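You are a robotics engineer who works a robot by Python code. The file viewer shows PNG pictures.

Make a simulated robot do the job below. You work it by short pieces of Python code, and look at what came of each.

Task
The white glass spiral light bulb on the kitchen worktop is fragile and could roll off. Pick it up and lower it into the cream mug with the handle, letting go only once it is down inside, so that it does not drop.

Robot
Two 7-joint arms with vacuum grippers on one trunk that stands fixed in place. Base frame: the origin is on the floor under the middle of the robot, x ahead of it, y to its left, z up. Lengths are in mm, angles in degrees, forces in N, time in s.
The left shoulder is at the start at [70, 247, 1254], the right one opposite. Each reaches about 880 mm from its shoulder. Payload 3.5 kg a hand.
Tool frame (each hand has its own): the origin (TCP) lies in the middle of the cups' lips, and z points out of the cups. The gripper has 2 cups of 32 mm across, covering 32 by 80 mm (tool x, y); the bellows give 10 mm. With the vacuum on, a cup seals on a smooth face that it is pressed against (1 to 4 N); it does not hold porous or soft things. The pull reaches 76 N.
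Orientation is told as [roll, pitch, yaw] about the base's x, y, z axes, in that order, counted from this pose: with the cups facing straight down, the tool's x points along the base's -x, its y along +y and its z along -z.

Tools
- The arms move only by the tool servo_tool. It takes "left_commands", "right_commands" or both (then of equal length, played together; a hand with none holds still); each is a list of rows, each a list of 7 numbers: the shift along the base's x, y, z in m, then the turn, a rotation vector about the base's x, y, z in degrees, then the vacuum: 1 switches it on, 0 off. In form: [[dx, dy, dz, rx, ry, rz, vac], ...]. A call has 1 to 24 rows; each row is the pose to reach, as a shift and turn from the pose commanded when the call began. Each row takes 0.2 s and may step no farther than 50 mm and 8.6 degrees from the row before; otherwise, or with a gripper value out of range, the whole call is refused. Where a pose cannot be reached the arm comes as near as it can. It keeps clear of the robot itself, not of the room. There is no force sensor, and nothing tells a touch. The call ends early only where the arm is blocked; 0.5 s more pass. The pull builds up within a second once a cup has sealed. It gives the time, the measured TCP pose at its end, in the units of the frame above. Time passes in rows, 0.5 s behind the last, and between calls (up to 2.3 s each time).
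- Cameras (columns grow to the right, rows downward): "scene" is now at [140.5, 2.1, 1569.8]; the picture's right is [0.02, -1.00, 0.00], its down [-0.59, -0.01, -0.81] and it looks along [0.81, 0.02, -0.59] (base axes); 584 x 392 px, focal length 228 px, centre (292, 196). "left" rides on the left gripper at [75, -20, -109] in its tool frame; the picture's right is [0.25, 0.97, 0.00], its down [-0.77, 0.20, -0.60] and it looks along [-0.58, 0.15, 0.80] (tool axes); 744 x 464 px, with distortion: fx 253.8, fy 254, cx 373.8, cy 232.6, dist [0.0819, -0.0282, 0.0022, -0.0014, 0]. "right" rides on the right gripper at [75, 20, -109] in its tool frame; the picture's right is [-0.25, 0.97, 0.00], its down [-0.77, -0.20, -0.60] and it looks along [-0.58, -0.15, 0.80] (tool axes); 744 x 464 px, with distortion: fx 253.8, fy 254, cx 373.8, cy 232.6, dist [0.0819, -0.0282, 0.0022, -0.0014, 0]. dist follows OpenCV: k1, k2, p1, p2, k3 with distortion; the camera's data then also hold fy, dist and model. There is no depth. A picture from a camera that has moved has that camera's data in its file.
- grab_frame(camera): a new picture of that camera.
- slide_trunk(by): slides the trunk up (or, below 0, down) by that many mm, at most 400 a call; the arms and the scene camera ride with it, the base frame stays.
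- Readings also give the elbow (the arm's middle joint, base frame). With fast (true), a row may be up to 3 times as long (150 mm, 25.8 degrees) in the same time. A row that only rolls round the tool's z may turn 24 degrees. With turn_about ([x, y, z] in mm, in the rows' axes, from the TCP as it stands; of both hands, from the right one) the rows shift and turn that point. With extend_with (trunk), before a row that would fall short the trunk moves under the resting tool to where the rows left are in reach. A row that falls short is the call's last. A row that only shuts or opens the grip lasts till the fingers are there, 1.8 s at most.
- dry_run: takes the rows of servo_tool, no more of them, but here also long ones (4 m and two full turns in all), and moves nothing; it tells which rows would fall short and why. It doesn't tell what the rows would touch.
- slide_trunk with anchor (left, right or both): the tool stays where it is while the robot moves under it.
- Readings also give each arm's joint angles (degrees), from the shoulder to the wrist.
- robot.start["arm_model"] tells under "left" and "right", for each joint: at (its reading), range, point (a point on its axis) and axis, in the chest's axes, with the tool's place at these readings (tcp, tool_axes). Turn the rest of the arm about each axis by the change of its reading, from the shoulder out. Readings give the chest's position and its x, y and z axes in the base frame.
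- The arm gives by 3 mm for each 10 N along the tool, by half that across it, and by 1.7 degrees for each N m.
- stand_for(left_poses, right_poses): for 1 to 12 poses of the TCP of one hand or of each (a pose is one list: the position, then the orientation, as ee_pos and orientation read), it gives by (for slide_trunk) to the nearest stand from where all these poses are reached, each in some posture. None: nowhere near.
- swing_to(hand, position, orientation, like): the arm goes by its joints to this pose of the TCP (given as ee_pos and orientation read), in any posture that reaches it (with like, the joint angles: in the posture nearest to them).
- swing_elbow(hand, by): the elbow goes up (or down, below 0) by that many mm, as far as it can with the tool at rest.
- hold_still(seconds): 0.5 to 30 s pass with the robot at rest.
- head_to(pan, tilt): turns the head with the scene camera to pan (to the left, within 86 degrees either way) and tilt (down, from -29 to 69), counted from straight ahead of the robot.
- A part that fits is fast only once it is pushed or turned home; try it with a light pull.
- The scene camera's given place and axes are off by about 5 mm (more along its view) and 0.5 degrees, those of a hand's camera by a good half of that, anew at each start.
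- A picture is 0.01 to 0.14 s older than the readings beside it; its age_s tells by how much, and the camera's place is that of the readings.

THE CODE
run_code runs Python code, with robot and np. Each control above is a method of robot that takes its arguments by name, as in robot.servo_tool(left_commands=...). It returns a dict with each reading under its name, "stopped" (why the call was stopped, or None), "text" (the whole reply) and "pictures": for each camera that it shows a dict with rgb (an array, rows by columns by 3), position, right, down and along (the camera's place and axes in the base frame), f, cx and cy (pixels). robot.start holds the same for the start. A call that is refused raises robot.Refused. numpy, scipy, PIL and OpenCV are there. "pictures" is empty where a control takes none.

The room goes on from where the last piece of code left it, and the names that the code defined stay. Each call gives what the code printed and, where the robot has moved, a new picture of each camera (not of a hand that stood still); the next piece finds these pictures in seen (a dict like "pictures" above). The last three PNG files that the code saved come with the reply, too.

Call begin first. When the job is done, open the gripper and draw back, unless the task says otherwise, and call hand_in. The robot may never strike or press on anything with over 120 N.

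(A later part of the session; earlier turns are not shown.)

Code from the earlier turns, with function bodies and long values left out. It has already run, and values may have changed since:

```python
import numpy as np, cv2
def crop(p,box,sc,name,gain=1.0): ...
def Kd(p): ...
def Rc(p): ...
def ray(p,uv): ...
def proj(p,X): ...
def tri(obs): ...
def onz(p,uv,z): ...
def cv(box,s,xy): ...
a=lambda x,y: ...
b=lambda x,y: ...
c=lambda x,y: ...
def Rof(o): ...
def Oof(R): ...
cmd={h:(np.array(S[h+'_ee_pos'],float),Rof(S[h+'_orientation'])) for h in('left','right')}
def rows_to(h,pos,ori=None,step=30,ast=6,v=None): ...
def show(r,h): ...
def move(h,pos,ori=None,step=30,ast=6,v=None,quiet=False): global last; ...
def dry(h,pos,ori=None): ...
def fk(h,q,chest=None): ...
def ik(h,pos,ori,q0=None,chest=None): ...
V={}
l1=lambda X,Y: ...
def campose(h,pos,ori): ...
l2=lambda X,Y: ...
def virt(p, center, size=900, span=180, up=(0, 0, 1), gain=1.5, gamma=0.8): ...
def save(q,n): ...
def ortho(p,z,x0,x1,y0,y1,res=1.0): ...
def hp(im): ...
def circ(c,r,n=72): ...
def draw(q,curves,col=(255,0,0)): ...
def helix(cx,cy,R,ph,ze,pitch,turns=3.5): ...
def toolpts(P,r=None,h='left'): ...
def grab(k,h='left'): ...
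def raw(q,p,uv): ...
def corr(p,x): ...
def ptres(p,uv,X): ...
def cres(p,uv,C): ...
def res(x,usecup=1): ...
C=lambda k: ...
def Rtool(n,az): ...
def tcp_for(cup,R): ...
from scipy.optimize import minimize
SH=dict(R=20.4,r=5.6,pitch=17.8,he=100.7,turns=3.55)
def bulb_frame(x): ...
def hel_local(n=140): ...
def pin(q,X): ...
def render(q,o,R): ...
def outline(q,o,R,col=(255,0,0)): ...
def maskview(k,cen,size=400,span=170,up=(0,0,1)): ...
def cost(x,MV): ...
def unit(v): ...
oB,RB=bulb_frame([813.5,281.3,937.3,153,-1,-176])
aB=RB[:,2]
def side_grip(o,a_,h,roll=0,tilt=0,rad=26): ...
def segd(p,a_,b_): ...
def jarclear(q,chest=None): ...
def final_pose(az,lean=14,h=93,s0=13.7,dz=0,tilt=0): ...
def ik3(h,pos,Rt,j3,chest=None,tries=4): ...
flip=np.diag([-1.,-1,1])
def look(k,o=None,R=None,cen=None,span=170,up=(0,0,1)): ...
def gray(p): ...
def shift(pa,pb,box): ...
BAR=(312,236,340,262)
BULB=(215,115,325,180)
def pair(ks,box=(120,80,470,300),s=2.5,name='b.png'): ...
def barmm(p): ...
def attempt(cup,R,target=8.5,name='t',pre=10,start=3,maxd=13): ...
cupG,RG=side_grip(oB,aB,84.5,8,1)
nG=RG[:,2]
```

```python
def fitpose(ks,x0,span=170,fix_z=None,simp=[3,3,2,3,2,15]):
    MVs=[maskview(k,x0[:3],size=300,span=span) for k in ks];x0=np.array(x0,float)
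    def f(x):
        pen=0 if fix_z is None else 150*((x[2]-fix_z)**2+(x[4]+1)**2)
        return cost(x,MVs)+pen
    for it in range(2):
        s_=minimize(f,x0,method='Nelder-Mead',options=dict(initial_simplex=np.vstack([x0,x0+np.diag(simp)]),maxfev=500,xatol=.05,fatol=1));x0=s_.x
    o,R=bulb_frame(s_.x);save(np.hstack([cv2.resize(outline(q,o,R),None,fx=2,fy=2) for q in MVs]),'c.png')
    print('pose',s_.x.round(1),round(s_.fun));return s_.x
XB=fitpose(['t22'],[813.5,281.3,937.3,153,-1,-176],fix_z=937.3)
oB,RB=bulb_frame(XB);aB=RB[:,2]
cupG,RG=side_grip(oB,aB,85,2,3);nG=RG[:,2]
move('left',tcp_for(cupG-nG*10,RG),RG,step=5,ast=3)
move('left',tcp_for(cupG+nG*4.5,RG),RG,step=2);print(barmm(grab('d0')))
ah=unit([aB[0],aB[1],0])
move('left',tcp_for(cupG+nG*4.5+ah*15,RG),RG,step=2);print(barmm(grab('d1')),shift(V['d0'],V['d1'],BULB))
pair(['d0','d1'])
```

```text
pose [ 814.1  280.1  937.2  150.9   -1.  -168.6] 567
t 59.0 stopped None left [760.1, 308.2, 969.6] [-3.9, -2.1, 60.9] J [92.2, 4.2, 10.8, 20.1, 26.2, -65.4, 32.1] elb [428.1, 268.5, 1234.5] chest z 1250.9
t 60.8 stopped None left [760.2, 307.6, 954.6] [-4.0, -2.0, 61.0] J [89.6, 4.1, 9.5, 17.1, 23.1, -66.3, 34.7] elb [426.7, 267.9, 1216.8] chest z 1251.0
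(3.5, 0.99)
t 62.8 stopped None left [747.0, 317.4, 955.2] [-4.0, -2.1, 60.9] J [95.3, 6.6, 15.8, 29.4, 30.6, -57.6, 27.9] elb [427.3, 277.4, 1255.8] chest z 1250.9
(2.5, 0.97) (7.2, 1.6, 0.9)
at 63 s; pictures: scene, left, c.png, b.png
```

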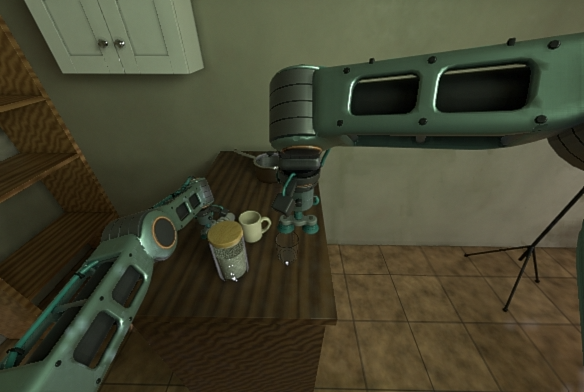

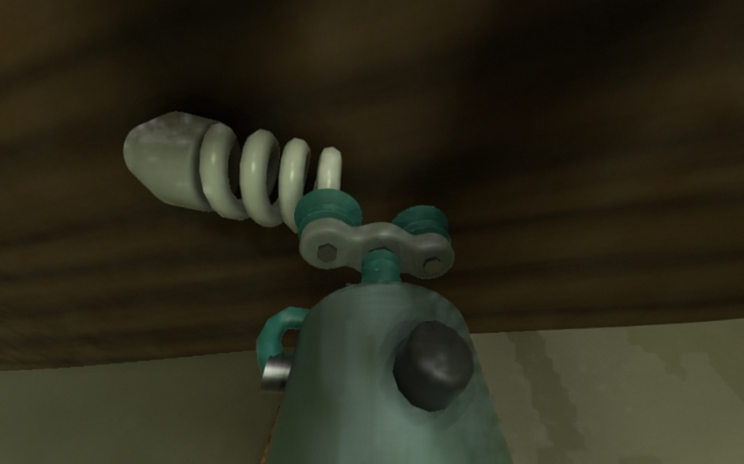

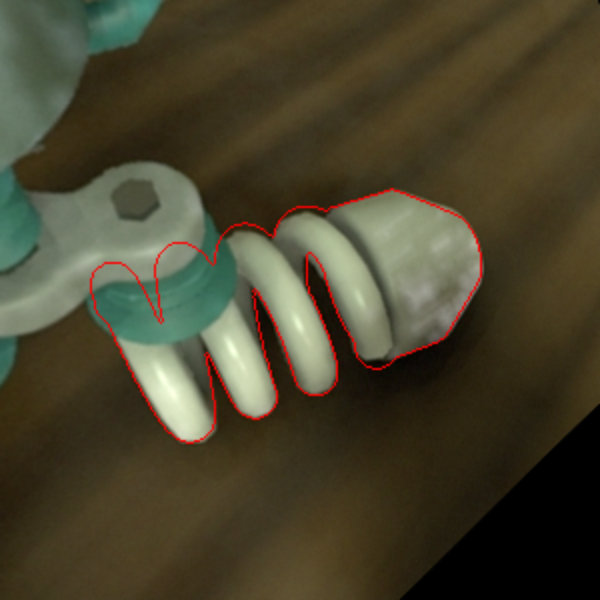

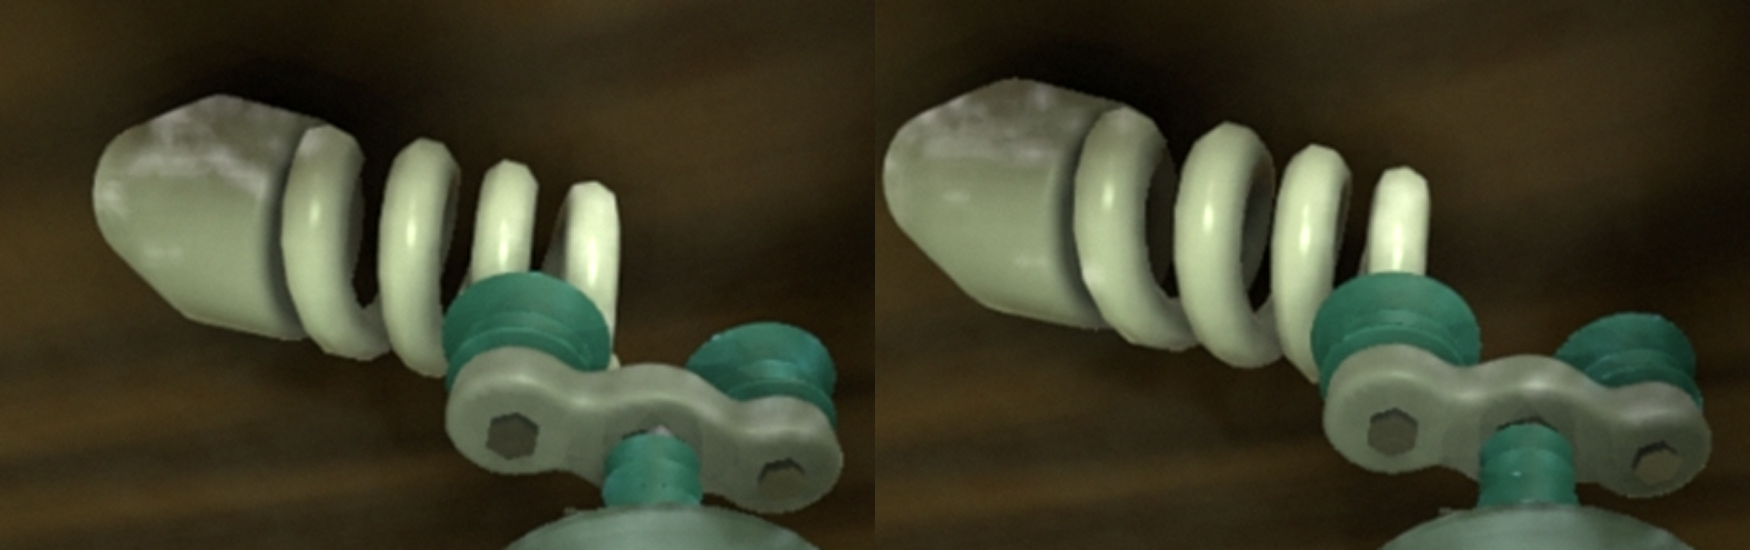

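```python
move('left',cmd['left'][0]-nG*18,RG,step=4,v=0);grab('d2')
XB=fitpose(['d2'],XB,fix_z=937.3);oB,RB=bulb_frame(XB);aB=RB[:,2]
def crests(R):
    # heights of the tube along the uppermost line
    up=unit(np.array([0,0,1.])-R[:,2]*R[2,2]);ang=np.arctan2(up@R[:,1],up@R[:,0]);t=(-ang/2/np.pi)%1
    return SH['he']-SH['pitch']*(t+np.arange(4))
cr=crests(RB);print(cr)
hg=(cr[1]+cr[2])/2+1.7
E,RH=side_grip(oB,aB,hg,0,35,rad=26);edge=np.array([0,40.,0])
up=np.array([0,0,1.])
print(ik('left',E-RH@edge,RH))
move('left',cmd['left'][0]+[0,0,25],RG,step=10)
move('left',E-RH@edge+up*35,RH,step=15,ast=5)
move('left',E-RH@edge+up*8,RH,step=8)
q=look('k0',cen=E)
```

```text
t 64.3 stopped None left [747.4, 316.0, 972.0] [-4.0, -2.1, 60.9] J [98.0, 7.0, 16.2, 32.1, 31.9, -57.5, 27.2] elb [423.7, 281.8, 1270.3] chest z 1250.9
pose [ 814.1  282.5  937.3  151.8   -1.3 -174.6] 619
[95.98110391 78.18110391 60.38110391 42.58110391]
(array([ 96.8,  17.8,  35.7,  39.9,  12.3, -30.7,  31.1]), 0.0)
t 65.3 stopped None left [747.4, 316.4, 997.1] [-4.0, -2.1, 60.9] J [101.1, 7.2, 16.0, 34.2, 33.0, -58.3, 26.7] elb [425.7, 284.4, 1290.9] chest z 1250.9
t 67.1 stopped None left [823.1, 276.7, 1019.7] [-36.2, 0.0, 61.8] J [100.5, 19.2, 38.6, 42.6, 17.3, -31.0, 28.0] elb [410.9, 344.9, 1288.8] chest z 1251.0
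t 68.3 stopped None left [822.9, 277.8, 992.1] [-36.2, -0.1, 61.8] J [97.3, 18.7, 38.8, 40.8, 15.6, -30.1, 27.9] elb [416.9, 339.4, 1272.4] chest z 1251.0
at 68 s; pictures: scene, left, c.png, a.png
```

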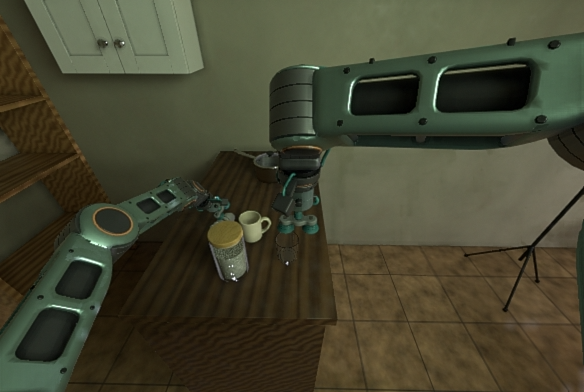

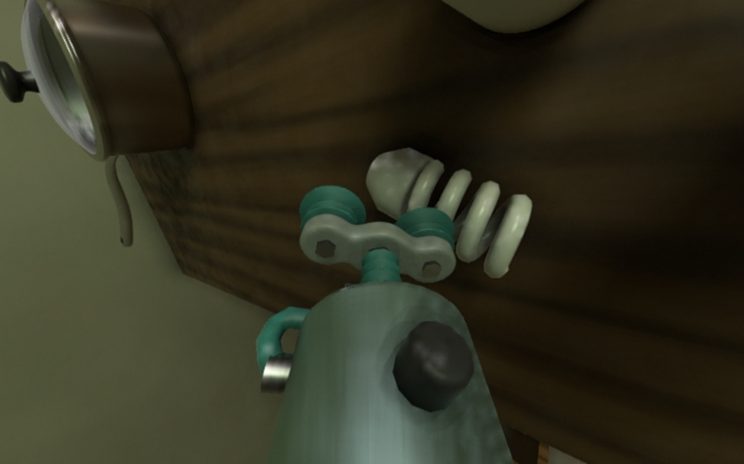

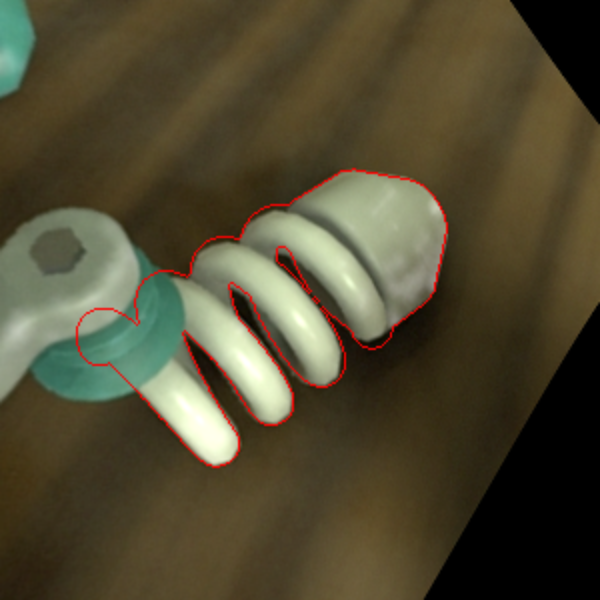

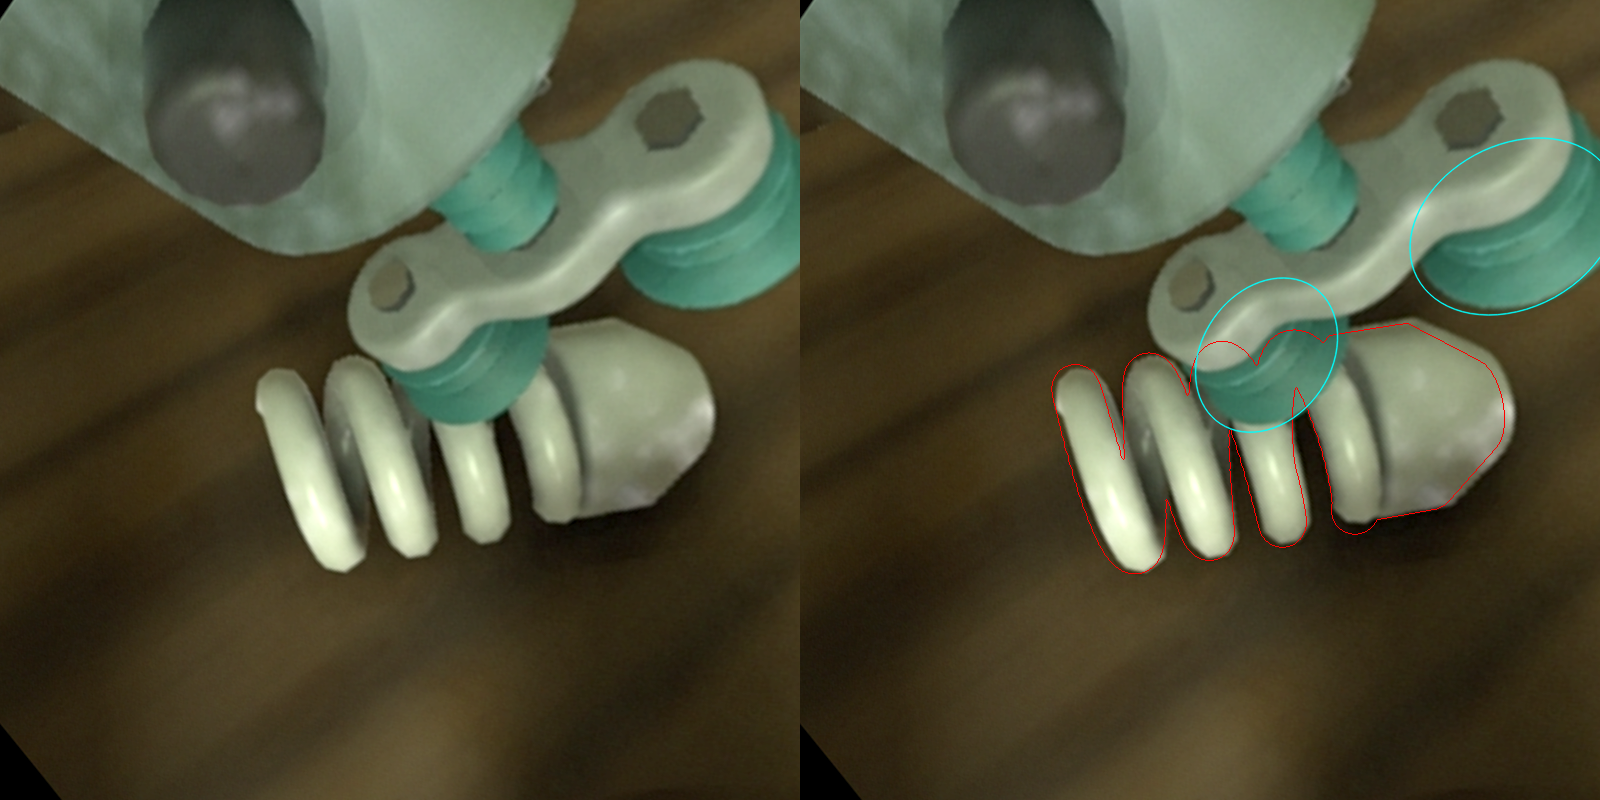

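```python
BARB=(418,258,446,282)
def bars(p): return shift(V['g10'],p,BAR)[:2],shift(V['g10'],p,BARB)[:2]
for d in(3,1,-1,-3,-5,-7):
    r=move('left',E-RH@edge+up*d,RH,step=2.5,quiet=True);p=grab('k1');bb=bars(p);print(d,bb,r['left_ee_pos'],(toolpts(edge)[0]).round(1))
    if abs(bb[1][1])>3:break
q=look('k1',cen=E,span=120)
```

```text
3 ((0.2, 0.2), (-0.6, -0.4)) [822.5, 277.7, 987.0] [794.1 293.  963.3]
1 ((0.2, 0.2), (-0.6, -0.4)) [822.7, 278.6, 986.4] [794.3 293.9 962.7]
-1 ((0.0, 0.2), (-0.6, -0.4)) [823.7, 278.6, 984.5] [795.3 293.9 960.8]
-3 ((-0.4, 0.8), (-0.4, 1.8)) [822.2, 277.0, 982.2] [793.8 292.3 958.5]
-5 ((-1.0, -1.0), (-1.0, 4.6)) [822.4, 278.4, 979.2] [794.  293.7 955.6]
at 71 s; pictures: scene, left, a.png
```

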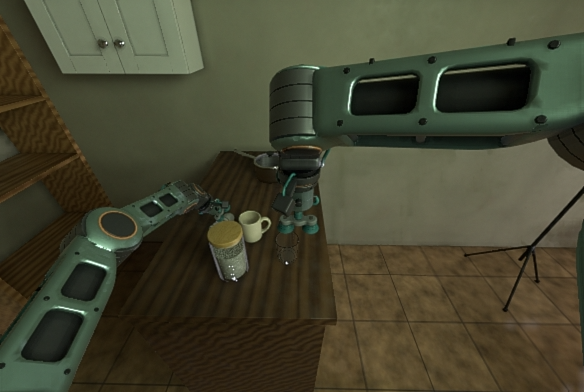

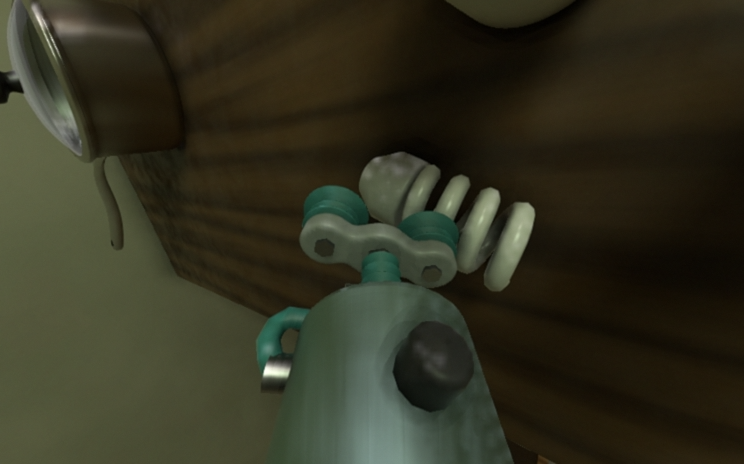

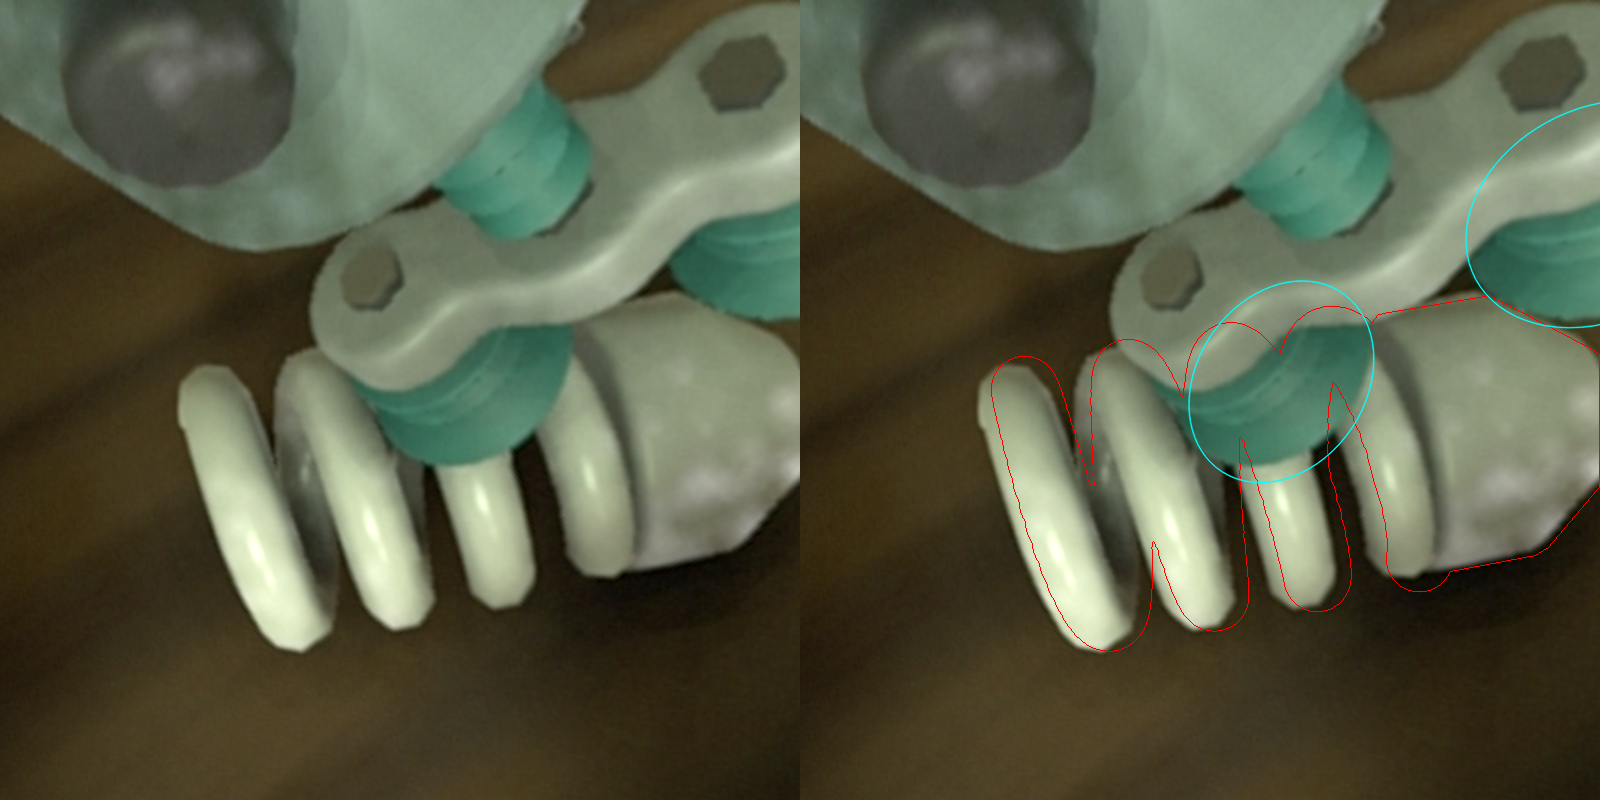

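```python
ah=unit([aB[0],aB[1],0])
r=move('left',E-RH@edge+up*-5+ah*12,RH,step=2);p=grab('k2');print(bars(p))
pair(['k1','k2'],box=(280,120,600,320))
XB=fitpose(['k2'],XB,fix_z=937.3);oB,RB=bulb_frame(XB);aB=RB[:,2]
```

```text
t 73.1 stopped None left [813.0, 283.0, 979.6] [-36.2, -0.1, 61.7] J [97.8, 20.9, 38.9, 45.4, 15.0, -27.0, 27.4] elb [412.4, 355.7, 1271.1] chest z 1250.9
((-0.2, 0.2), (-0.6, 3.6))
pose [ 8.057e+02  2.890e+02  9.359e+02  1.545e+02 -6.000e-01  1.313e+02] 1344
at 73 s; pictures: scene, left, b.png, c.png
```

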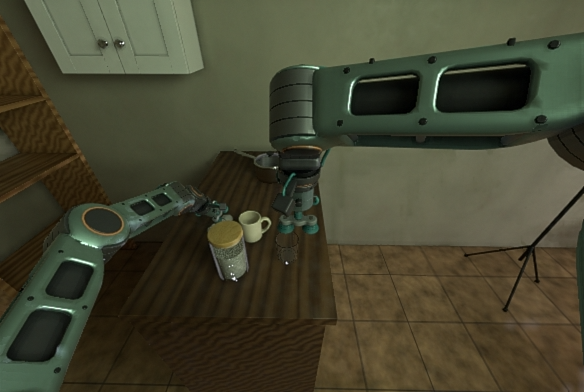

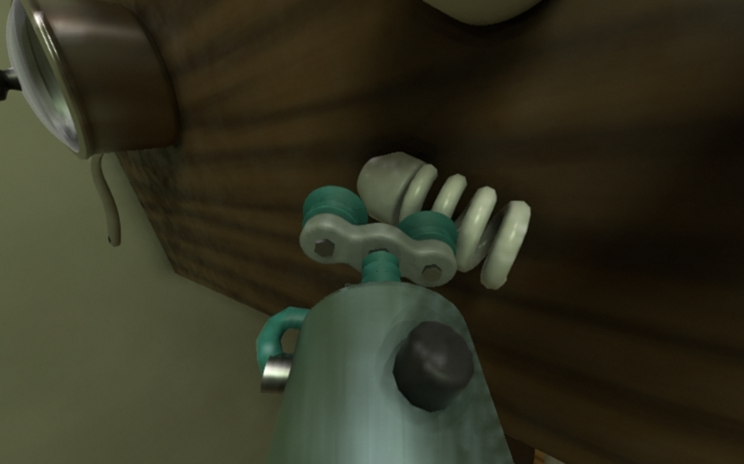

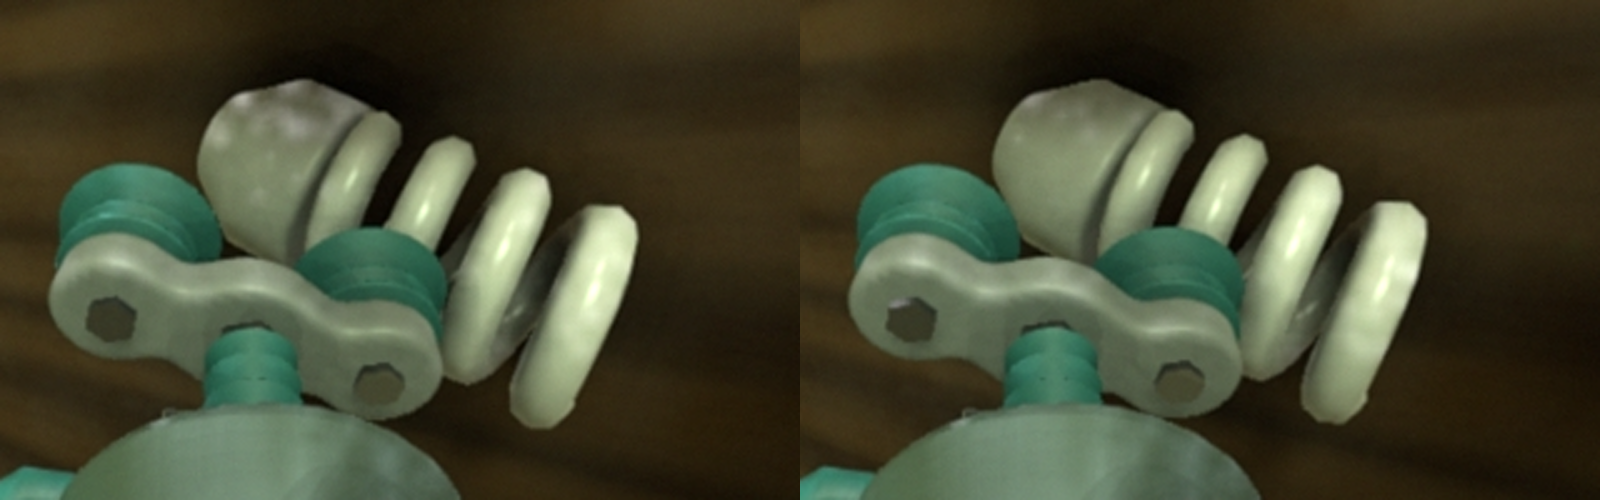

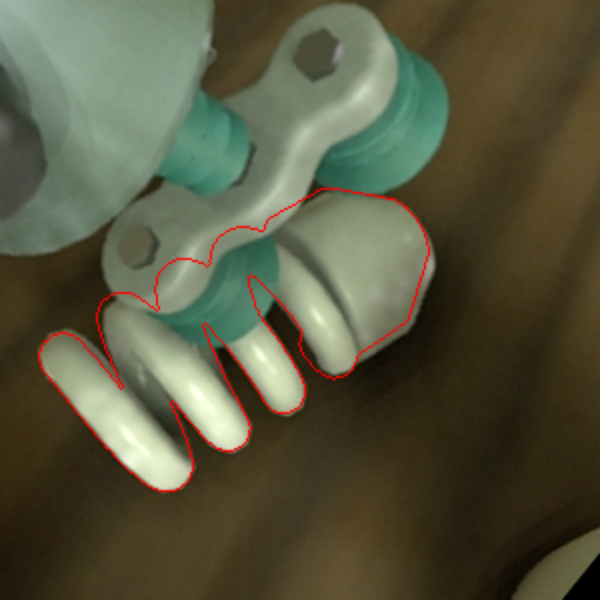

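```python
move('left',cmd['left'][0]+[0,0,20],RH,step=4)
move('left',[770,330,1060],[0,-20,0],step=20)
grab('k3')
Ef,RH2=side_grip(oB,aB,71,0,35,rad=26);RH2=RH2@flip;edgeA=np.array([0,-40.,0])
move('left',[790,310,1060],[0,-20,-60],step=20)
move('left',Ef-RH2@edgeA+up*35,RH2,step=15)
grab('k4')
XB=fitpose(['k3','k4'],[805,287,937.3,153,-1,-175],fix_z=937.3);oB,RB=bulb_frame(XB);aB=RB[:,2];print(crests(RB))
```

```text
t 74.5 stopped None left [811.2, 282.9, 999.8] [-36.3, -0.1, 61.8] J [100.1, 21.3, 38.7, 46.9, 16.0, -27.5, 27.7] elb [409.1, 360.0, 1286.1] chest z 1250.9
t 77.4 stopped None left [768.6, 330.8, 1058.1] [-0.1, -20.3, 0.0] J [115.3, 11.6, 9.8, 55.6, 13.7, -38.6, -19.3] elb [398.8, 312.9, 1374.4] chest z 1253.7
t 79.8 stopped None left [786.1, 311.5, 1057.3] [0.1, -20.0, -58.8] J [94.5, 12.3, 16.8, 13.1, -4.1, -74.5, -66.7] elb [422.9, 312.3, 1251.8] chest z 1253.7
t 82.5 stopped None left [812.2, 284.8, 1017.4] [36.2, -0.8, -114.5] J [105.9, 9.9, -3.0, 47.9, -22.6, -25.3, -108.7] elb [416.9, 311.6, 1318.2] chest z 1252.9
pose [ 800.6  288.3  937.2  154.5   -1.3 -173.7] 6528
[95.93943129 78.13943129 60.33943129 42.53943129]
at 82 s; pictures: scene, left, c.png
```

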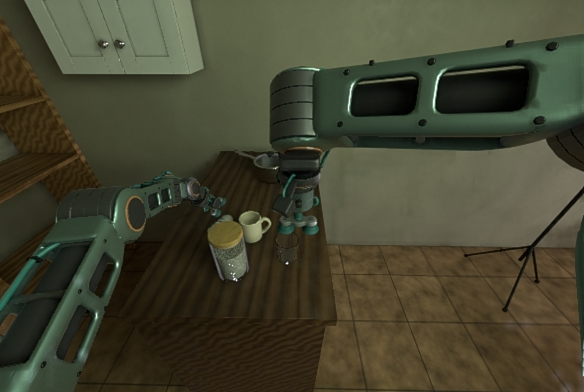

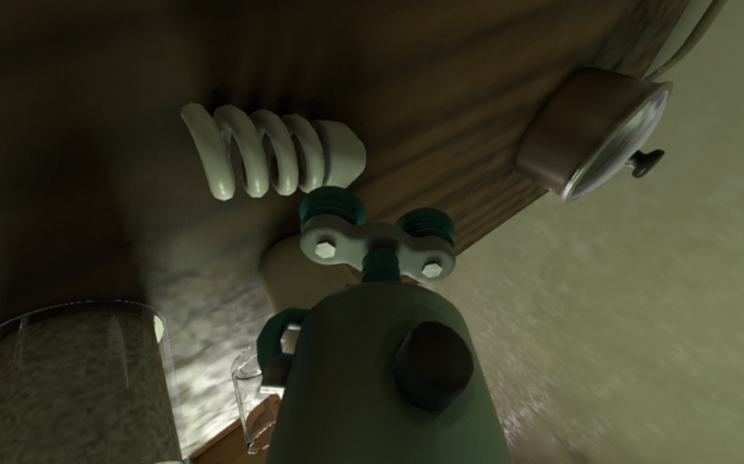

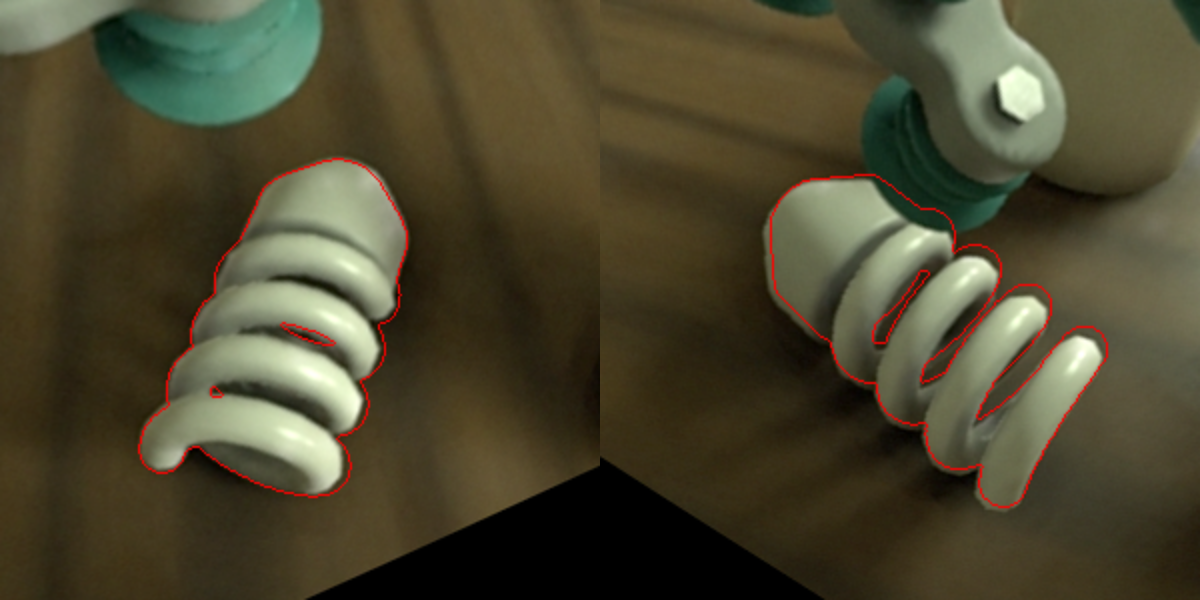

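```python
def fitpose(ks,x0,span=170,fix_z=936.5,simp=[3,3,2,3,2,15],dil=17,wz=150,name='c.png'):
    x0=np.array(x0,float);MVs=[maskview(k,x0[:3],size=300,span=span) for k in ks]
    for q in MVs: q['v0']=q['valid'].copy()
    def f(x):
        pen=0 if fix_z is None else wz*((x[2]-fix_z)**2+(x[4]+1.3)**2)
        return cost(x,MVs)+pen
    for it,dl in enumerate((dil,9,7)):
        o,R=bulb_frame(x0)
        for q in MVs: q['valid']=q['v0']&(cv2.dilate(render(q,o,R),cv2.getStructuringElement(cv2.MORPH_ELLIPSE,(2*dl+1,)*2))>0)
        s_=minimize(f,x0,method='Nelder-Mead',options=dict(initial_simplex=np.vstack([x0,x0+np.diag(simp)]),maxfev=400,xatol=.05,fatol=1));x0=s_.x
    o,R=bulb_frame(s_.x);save(np.hstack([cv2.resize(outline(q,o,R),None,fx=2,fy=2) for q in MVs]),name)
    print('pose',s_.x.round(1).tolist(),round(s_.fun));return s_.x
XB=fitpose(['k3','k4'],XB,wz=10);oB,RB=bulb_frame(XB);aB=RB[:,2];cr=crests(RB)
E,RH2=side_grip(oB,aB,(cr[1]+cr[2])/2+1.0,0,35,rad=26);RH2=RH2@flip;E[2]=963;print(E)
ah=unit([aB[0],aB[1],0])
T0=E-RH2@edgeA+[0.8,0,0]
move('left',T0+up*8,RH2,step=8)
move('left',T0-up*5,RH2,step=2.5);grab('k5')
move('left',T0-up*5+ah*30,RH2,step=3);grab('k6')
pair(['k5','k6'],box=(100,80,460,300))
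XB=fitpose(['k6'],XB+np.r_[ah*28,0,0,0])
```

```text
pose [800.9, 288.2, 936.4, 154.4, -2.4, -173.5] 2207
[781.67146528 297.37211615 963.        ]
t 83.7 stopped None left [807.9, 283.8, 993.0] [37.8, -1.2, -114.4] J [104.2, 10.2, -3.1, 49.7, -23.4, -20.6, -109.5] elb [416.3, 312.4, 1307.8] chest z 1252.9
t 85.3 stopped None left [807.4, 284.7, 980.3] [37.7, -1.2, -114.4] J [102.5, 10.2, -2.9, 48.3, -23.4, -20.3, -109.5] elb [419.4, 309.8, 1300.2] chest z 1252.9
t 87.7 stopped None left [781.6, 297.9, 980.0] [37.7, -1.2, -114.4] J [107.3, 11.0, -5.6, 59.0, -24.8, -14.7, -111.9] elb [413.5, 318.2, 1326.3] chest z 1252.9
pose [769.7, 300.8, 936.5, 154.8, -1.3, -172.6] 1067
at 88 s; pictures: scene, left, b.png, c.png
```

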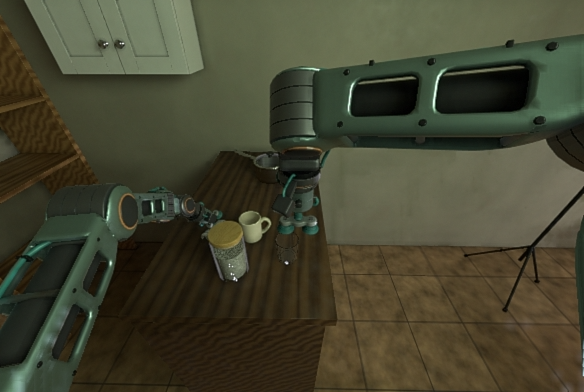

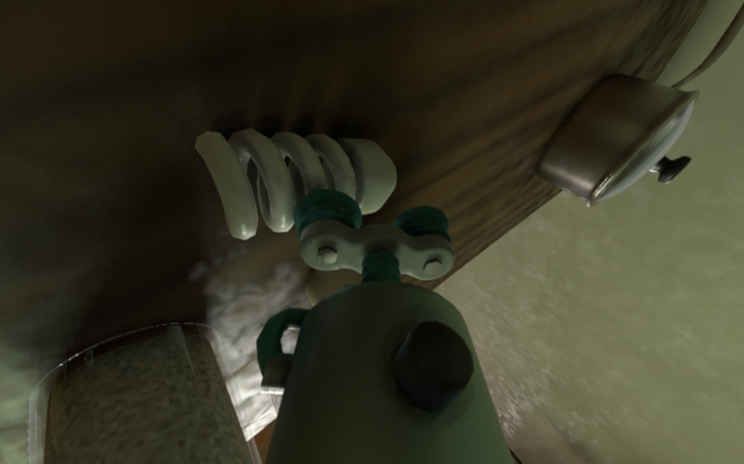

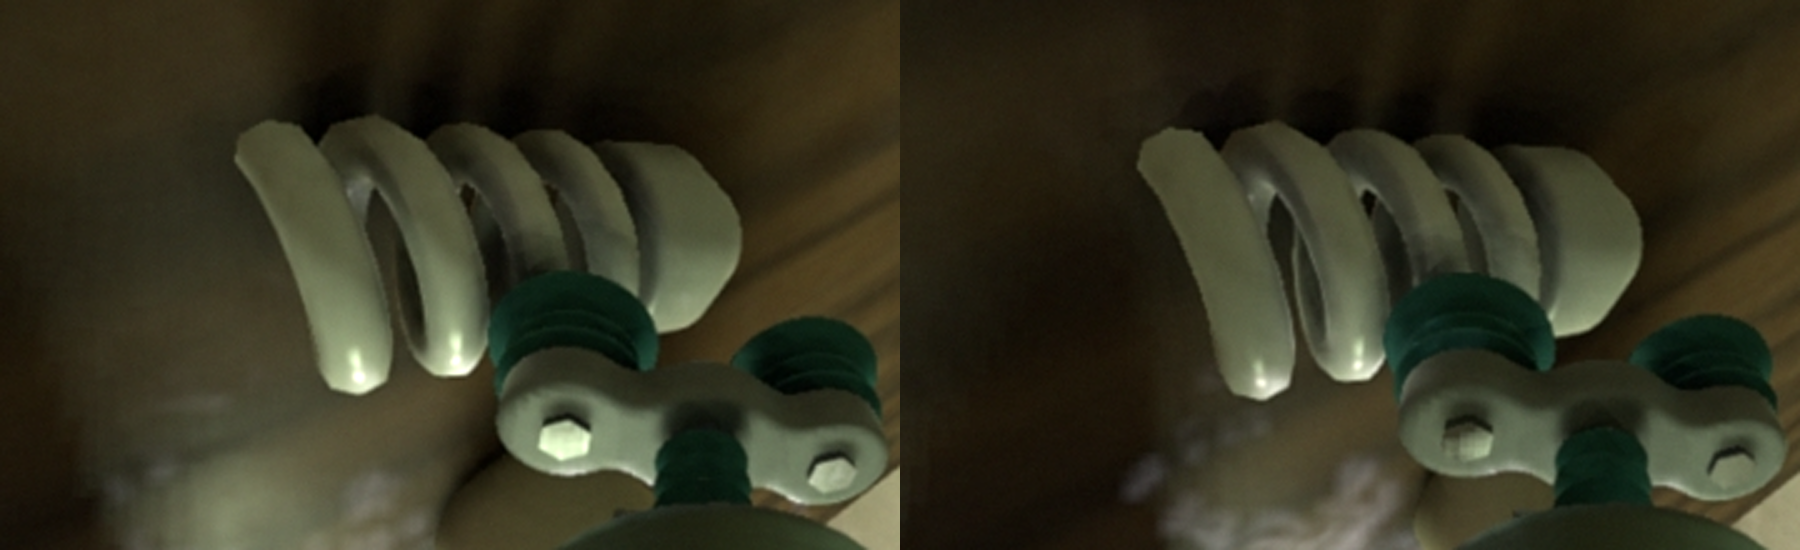

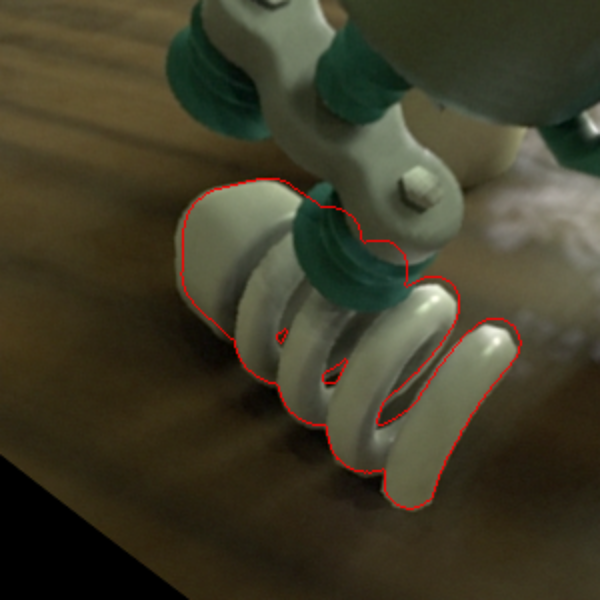

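```python
BULB2=(195,130,290,240)
for i,d in enumerate((70,110,150)):
    move('left',T0-up*5+ah*d,RH2,step=3.5);p=grab('k7%d'%i);sh=shift(V['k6'],p,BULB2);print(d,sh)
    if abs(sh[0])>7 or abs(sh[1])>9 or sh[2]<.7:break
pair(['k6','k7%d'%i],box=(100,80,460,300))
XB=fitpose(['k7%d'%i],XB+np.r_[ah*(d-30),0,0,0])
```

```text
t 90.5 stopped None left [746.1, 315.4, 981.7] [37.8, -1.2, -114.4] J [112.3, 12.1, -8.7, 70.3, -26.7, -9.0, -115.5] elb [401.9, 326.5, 1357.5] chest z 1252.9
70 (6.0, -4.2, 0.8)
t 93.4 stopped None left [710.4, 333.3, 980.7] [37.8, -1.3, -114.3] J [116.3, 14.4, -10.4, 79.6, -27.5, -5.0, -120.4] elb [391.2, 340.0, 1378.3] chest z 1252.8
110 (5.8, -3.0, 0.81)
t 96.2 stopped None left [672.9, 348.9, 981.1] [37.8, -1.3, -114.3] J [119.6, 16.0, -13.5, 87.8, -29.9, -1.3, -124.7] elb [381.2, 353.3, 1393.3] chest z 1252.7
150 (2.0, -0.6, 0.84)
pose [664.4, 352.7, 936.6, 155.8, -1.3, -164.5] 1721
at 96 s; pictures: scene, left, b.png, c.png
```

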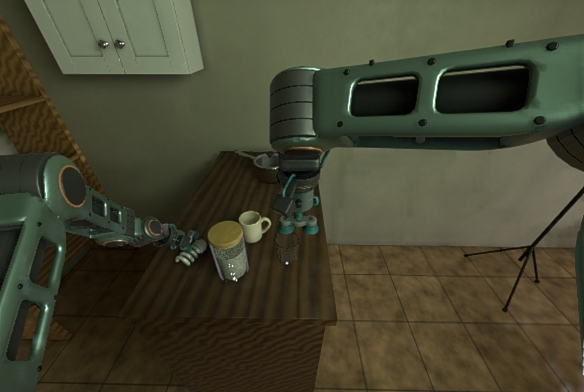

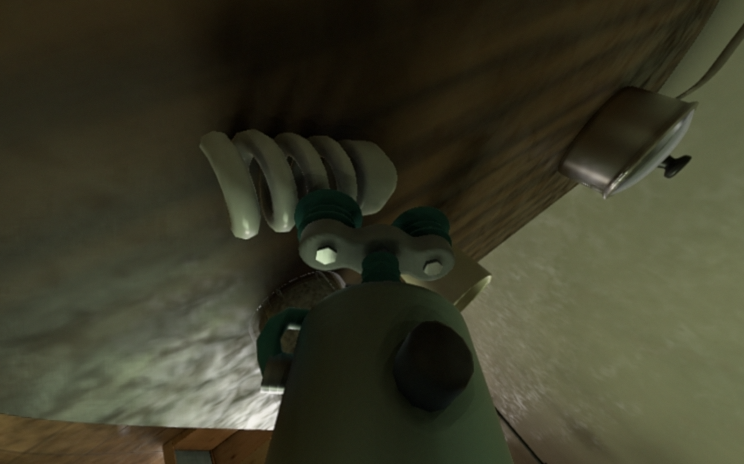

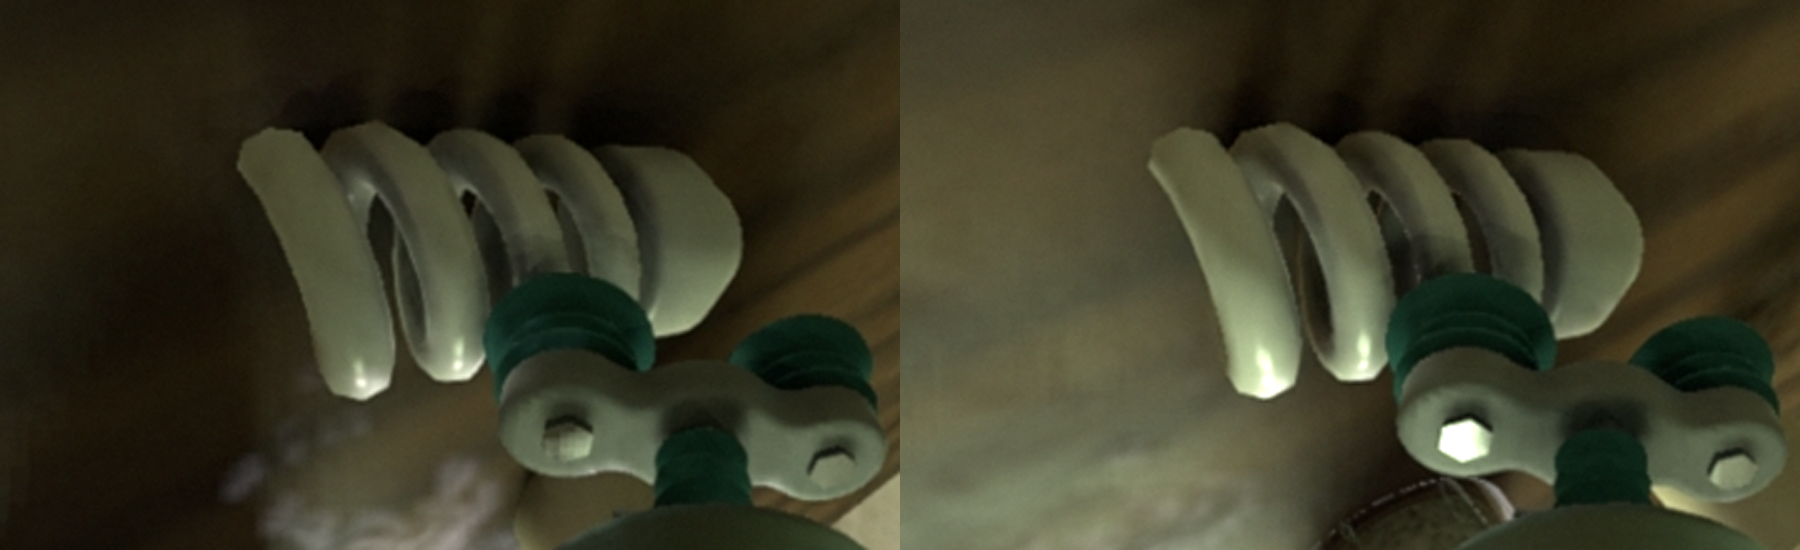

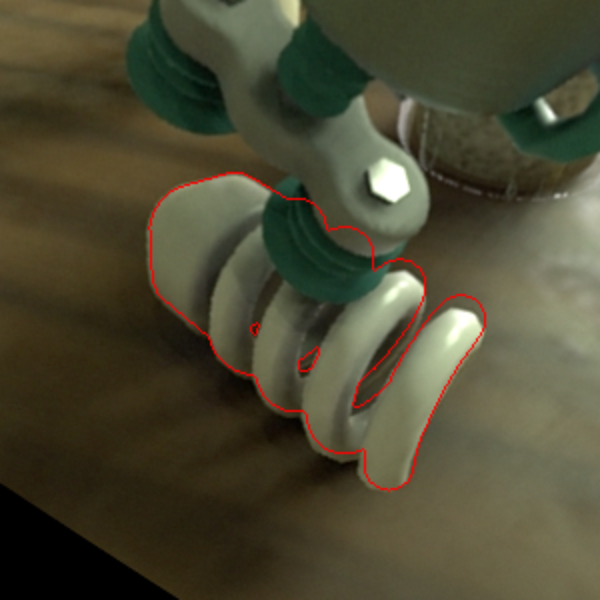

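```python
move('left',cmd['left'][0]+[0,0,20],RH2,step=3)
move('left',[690,370,1050],[0,-5,-90],step=20)
move('left',[700,410,1020],[0,-10,-35],step=20);grab('m1')
move('left',[735,335,1020],[0,0,-60],step=20);grab('m2')
XB=fitpose(['m1','m2'],XB,wz=10);oB,RB=bulb_frame(XB);aB=RB[:,2]
```

```text
t 98.1 stopped None left [674.2, 349.4, 1000.1] [37.8, -1.2, -114.4] J [122.2, 15.6, -14.2, 88.8, -29.9, -2.6, -124.2] elb [375.7, 350.2, 1407.2] chest z 1252.8
t 100.1 stopped None left [687.8, 370.9, 1048.3] [0.3, -5.2, -88.4] J [117.4, 11.9, -9.2, 58.4, -15.1, -58.3, -90.3] elb [394.5, 324.2, 1384.9] chest z 1252.8
t 102.5 stopped None left [697.4, 410.9, 1018.8] [0.2, -10.1, -33.7] J [116.3, 19.6, 1.2, 60.8, 2.8, -47.6, -53.6] elb [384.6, 366.6, 1374.9] chest z 1252.8
t 104.0 stopped None left [731.3, 335.2, 1018.2] [0.5, 0.0, -58.4] J [106.6, 7.1, -3.3, 42.0, -2.1, -64.0, -64.2] elb [416.7, 293.2, 1324.4] chest z 1252.8
pose [665.3, 352.5, 937.6, 154.3, -1.9, -180.4] 2402
at 104 s; pictures: scene, left, c.png
```

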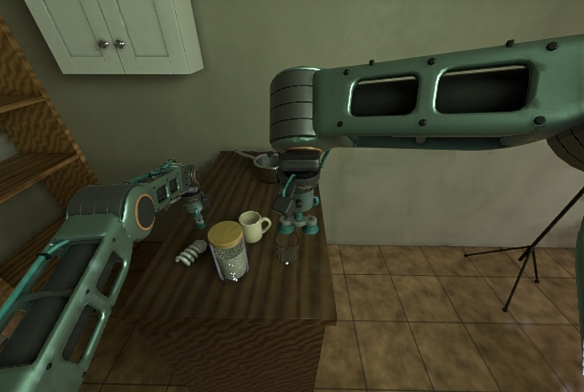

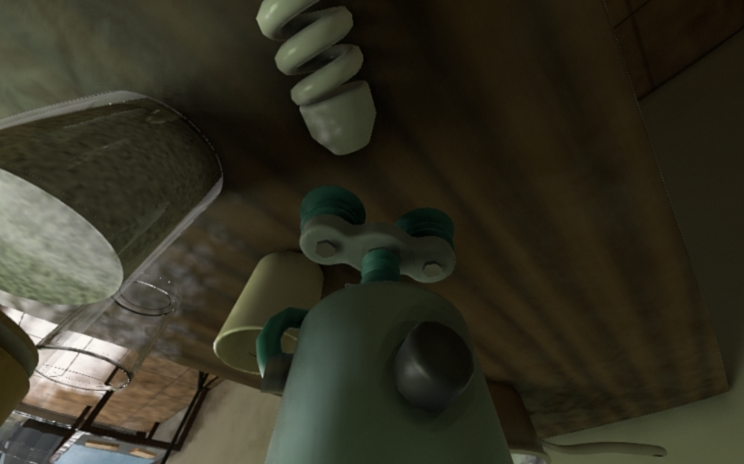

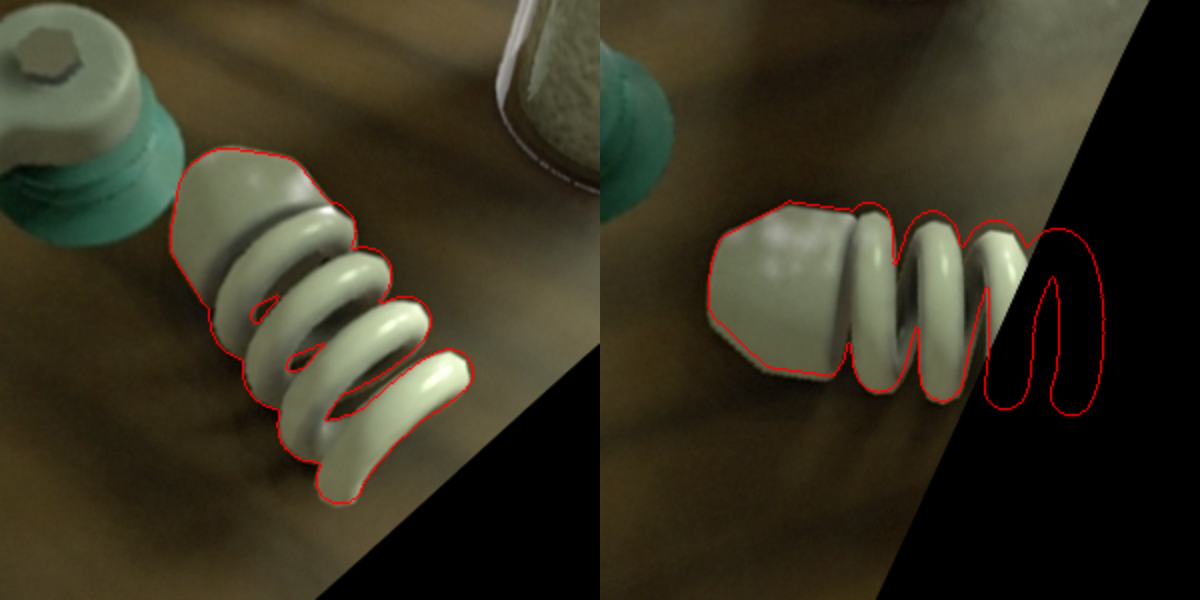

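```python
cmd['left']=(cmd['left'][0]+[-2.6,.6,-1.6],Rof([0.35,0.0,-58.5]))
XB=np.array([665.3,353.3,937.0,154.3,-1.7,-178]);oB,RB=bulb_frame(XB);aB=RB[:,2]
def liprow(p,c0,c1,r0=175,r1=250):
    f=cv2.GaussianBlur(p['rgb'].astype(np.float32),(0,0),.6)[r0:r1,c0:c1].mean(1)
    g=(f[:,1]-f[:,0])/(f[:,1]+f[:,0]+4);th=0.17
    i=np.argmax(g>th);return r0+i-1+(th-g[i-1])/(g[i]-g[i-1])
def give(p): return round(float(liprow(p,327,337)-LA),1),round(float(liprow(p,422,432)-LB),1)
LA,LB=liprow(V['m2'],327,337),liprow(V['m2'],422,432)
print([give(V[k]) for k in('m1','g10','gp','t11','t21')])
def hgrip(o,a_,h,rad,beta,roll=0):
    cup,R=side_grip(o,a_,h,roll,-beta,rad=rad);return cup,R
def attempt(cup,R,which,target=6,name='t',pre=10,start=1,maxd=14,box=None,lift=None):
    n=R[:,2];cc=np.array([0,-24. if which==0 else 24.,0]);T=cup-R@cc
    move('left',T-n*pre,R,step=5,ast=3,v=1,quiet=True);grab(name+'0')
    d=start
    while True:
        r=move('left',T+n*d,R,step=2,v=1,quiet=True);g=give(grab(name+'1'));print(d,g,r['left_ee_pos'])
        if g[which]>=target-.5 or d>=maxd:break
        d=round(min(maxd,d+min(2.5,max(1,target-g[which]))),1)
    robot.hold_still(seconds=1.3);print('held',give(grab(name+'1')))
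    move('left',T-n*pre if lift is None else T+lift,R,step=2.5,v=1,quiet=True);print('lifted',give(grab(name+'2')))
    pair([name+'0',name+'1',name+'2'],box=(230,90,560,310),s=1.9)
cupG,RG=hgrip(oB,aB,17,23.3,17);RG=RG@flip;nG=RG[:,2];print(cupG,Oof(RG),nG)
T=cupG-RG@[0,24,0];print(ik('left',T,RG,q0=[100,5,0,30,0,-100,-115]))
move('left',T-nG*45+[0,0,15],RG,step=15)
move('left',T-nG*12,RG,step=10)
q=look('n0',cen=cupG,span=130)
```

```text
[(-0.8, -0.5), (-0.2, -0.6), (2.9, 0.6), (4.5, 2.7), (8.7, 2.1)]
[694.3996083  339.29530429 961.2687308 ] [ -15.3    0.  -115.7] [-0.23776994  0.11443095 -0.96455742]
(array([ 102.5,    3.8,   -9.8,   44.6,   -1.7,  -71. , -121. ]), 0.0)
t 106.5 stopped None left [684.4, 343.8, 1026.6] [-15.4, -0.1, -115.9] J [105.2, 4.5, -16.0, 39.6, -25.5, -77.4, -101.7] elb [422.3, 279.9, 1319.1] chest z 1254.4
t 107.9 stopped None left [676.2, 349.1, 979.0] [-15.4, -0.1, -115.9] J [101.7, 4.2, -17.5, 41.1, -25.8, -72.2, -101.4] elb [423.5, 280.1, 1296.5] chest z 1254.4
at 108 s; pictures: scene, left, a.png
```

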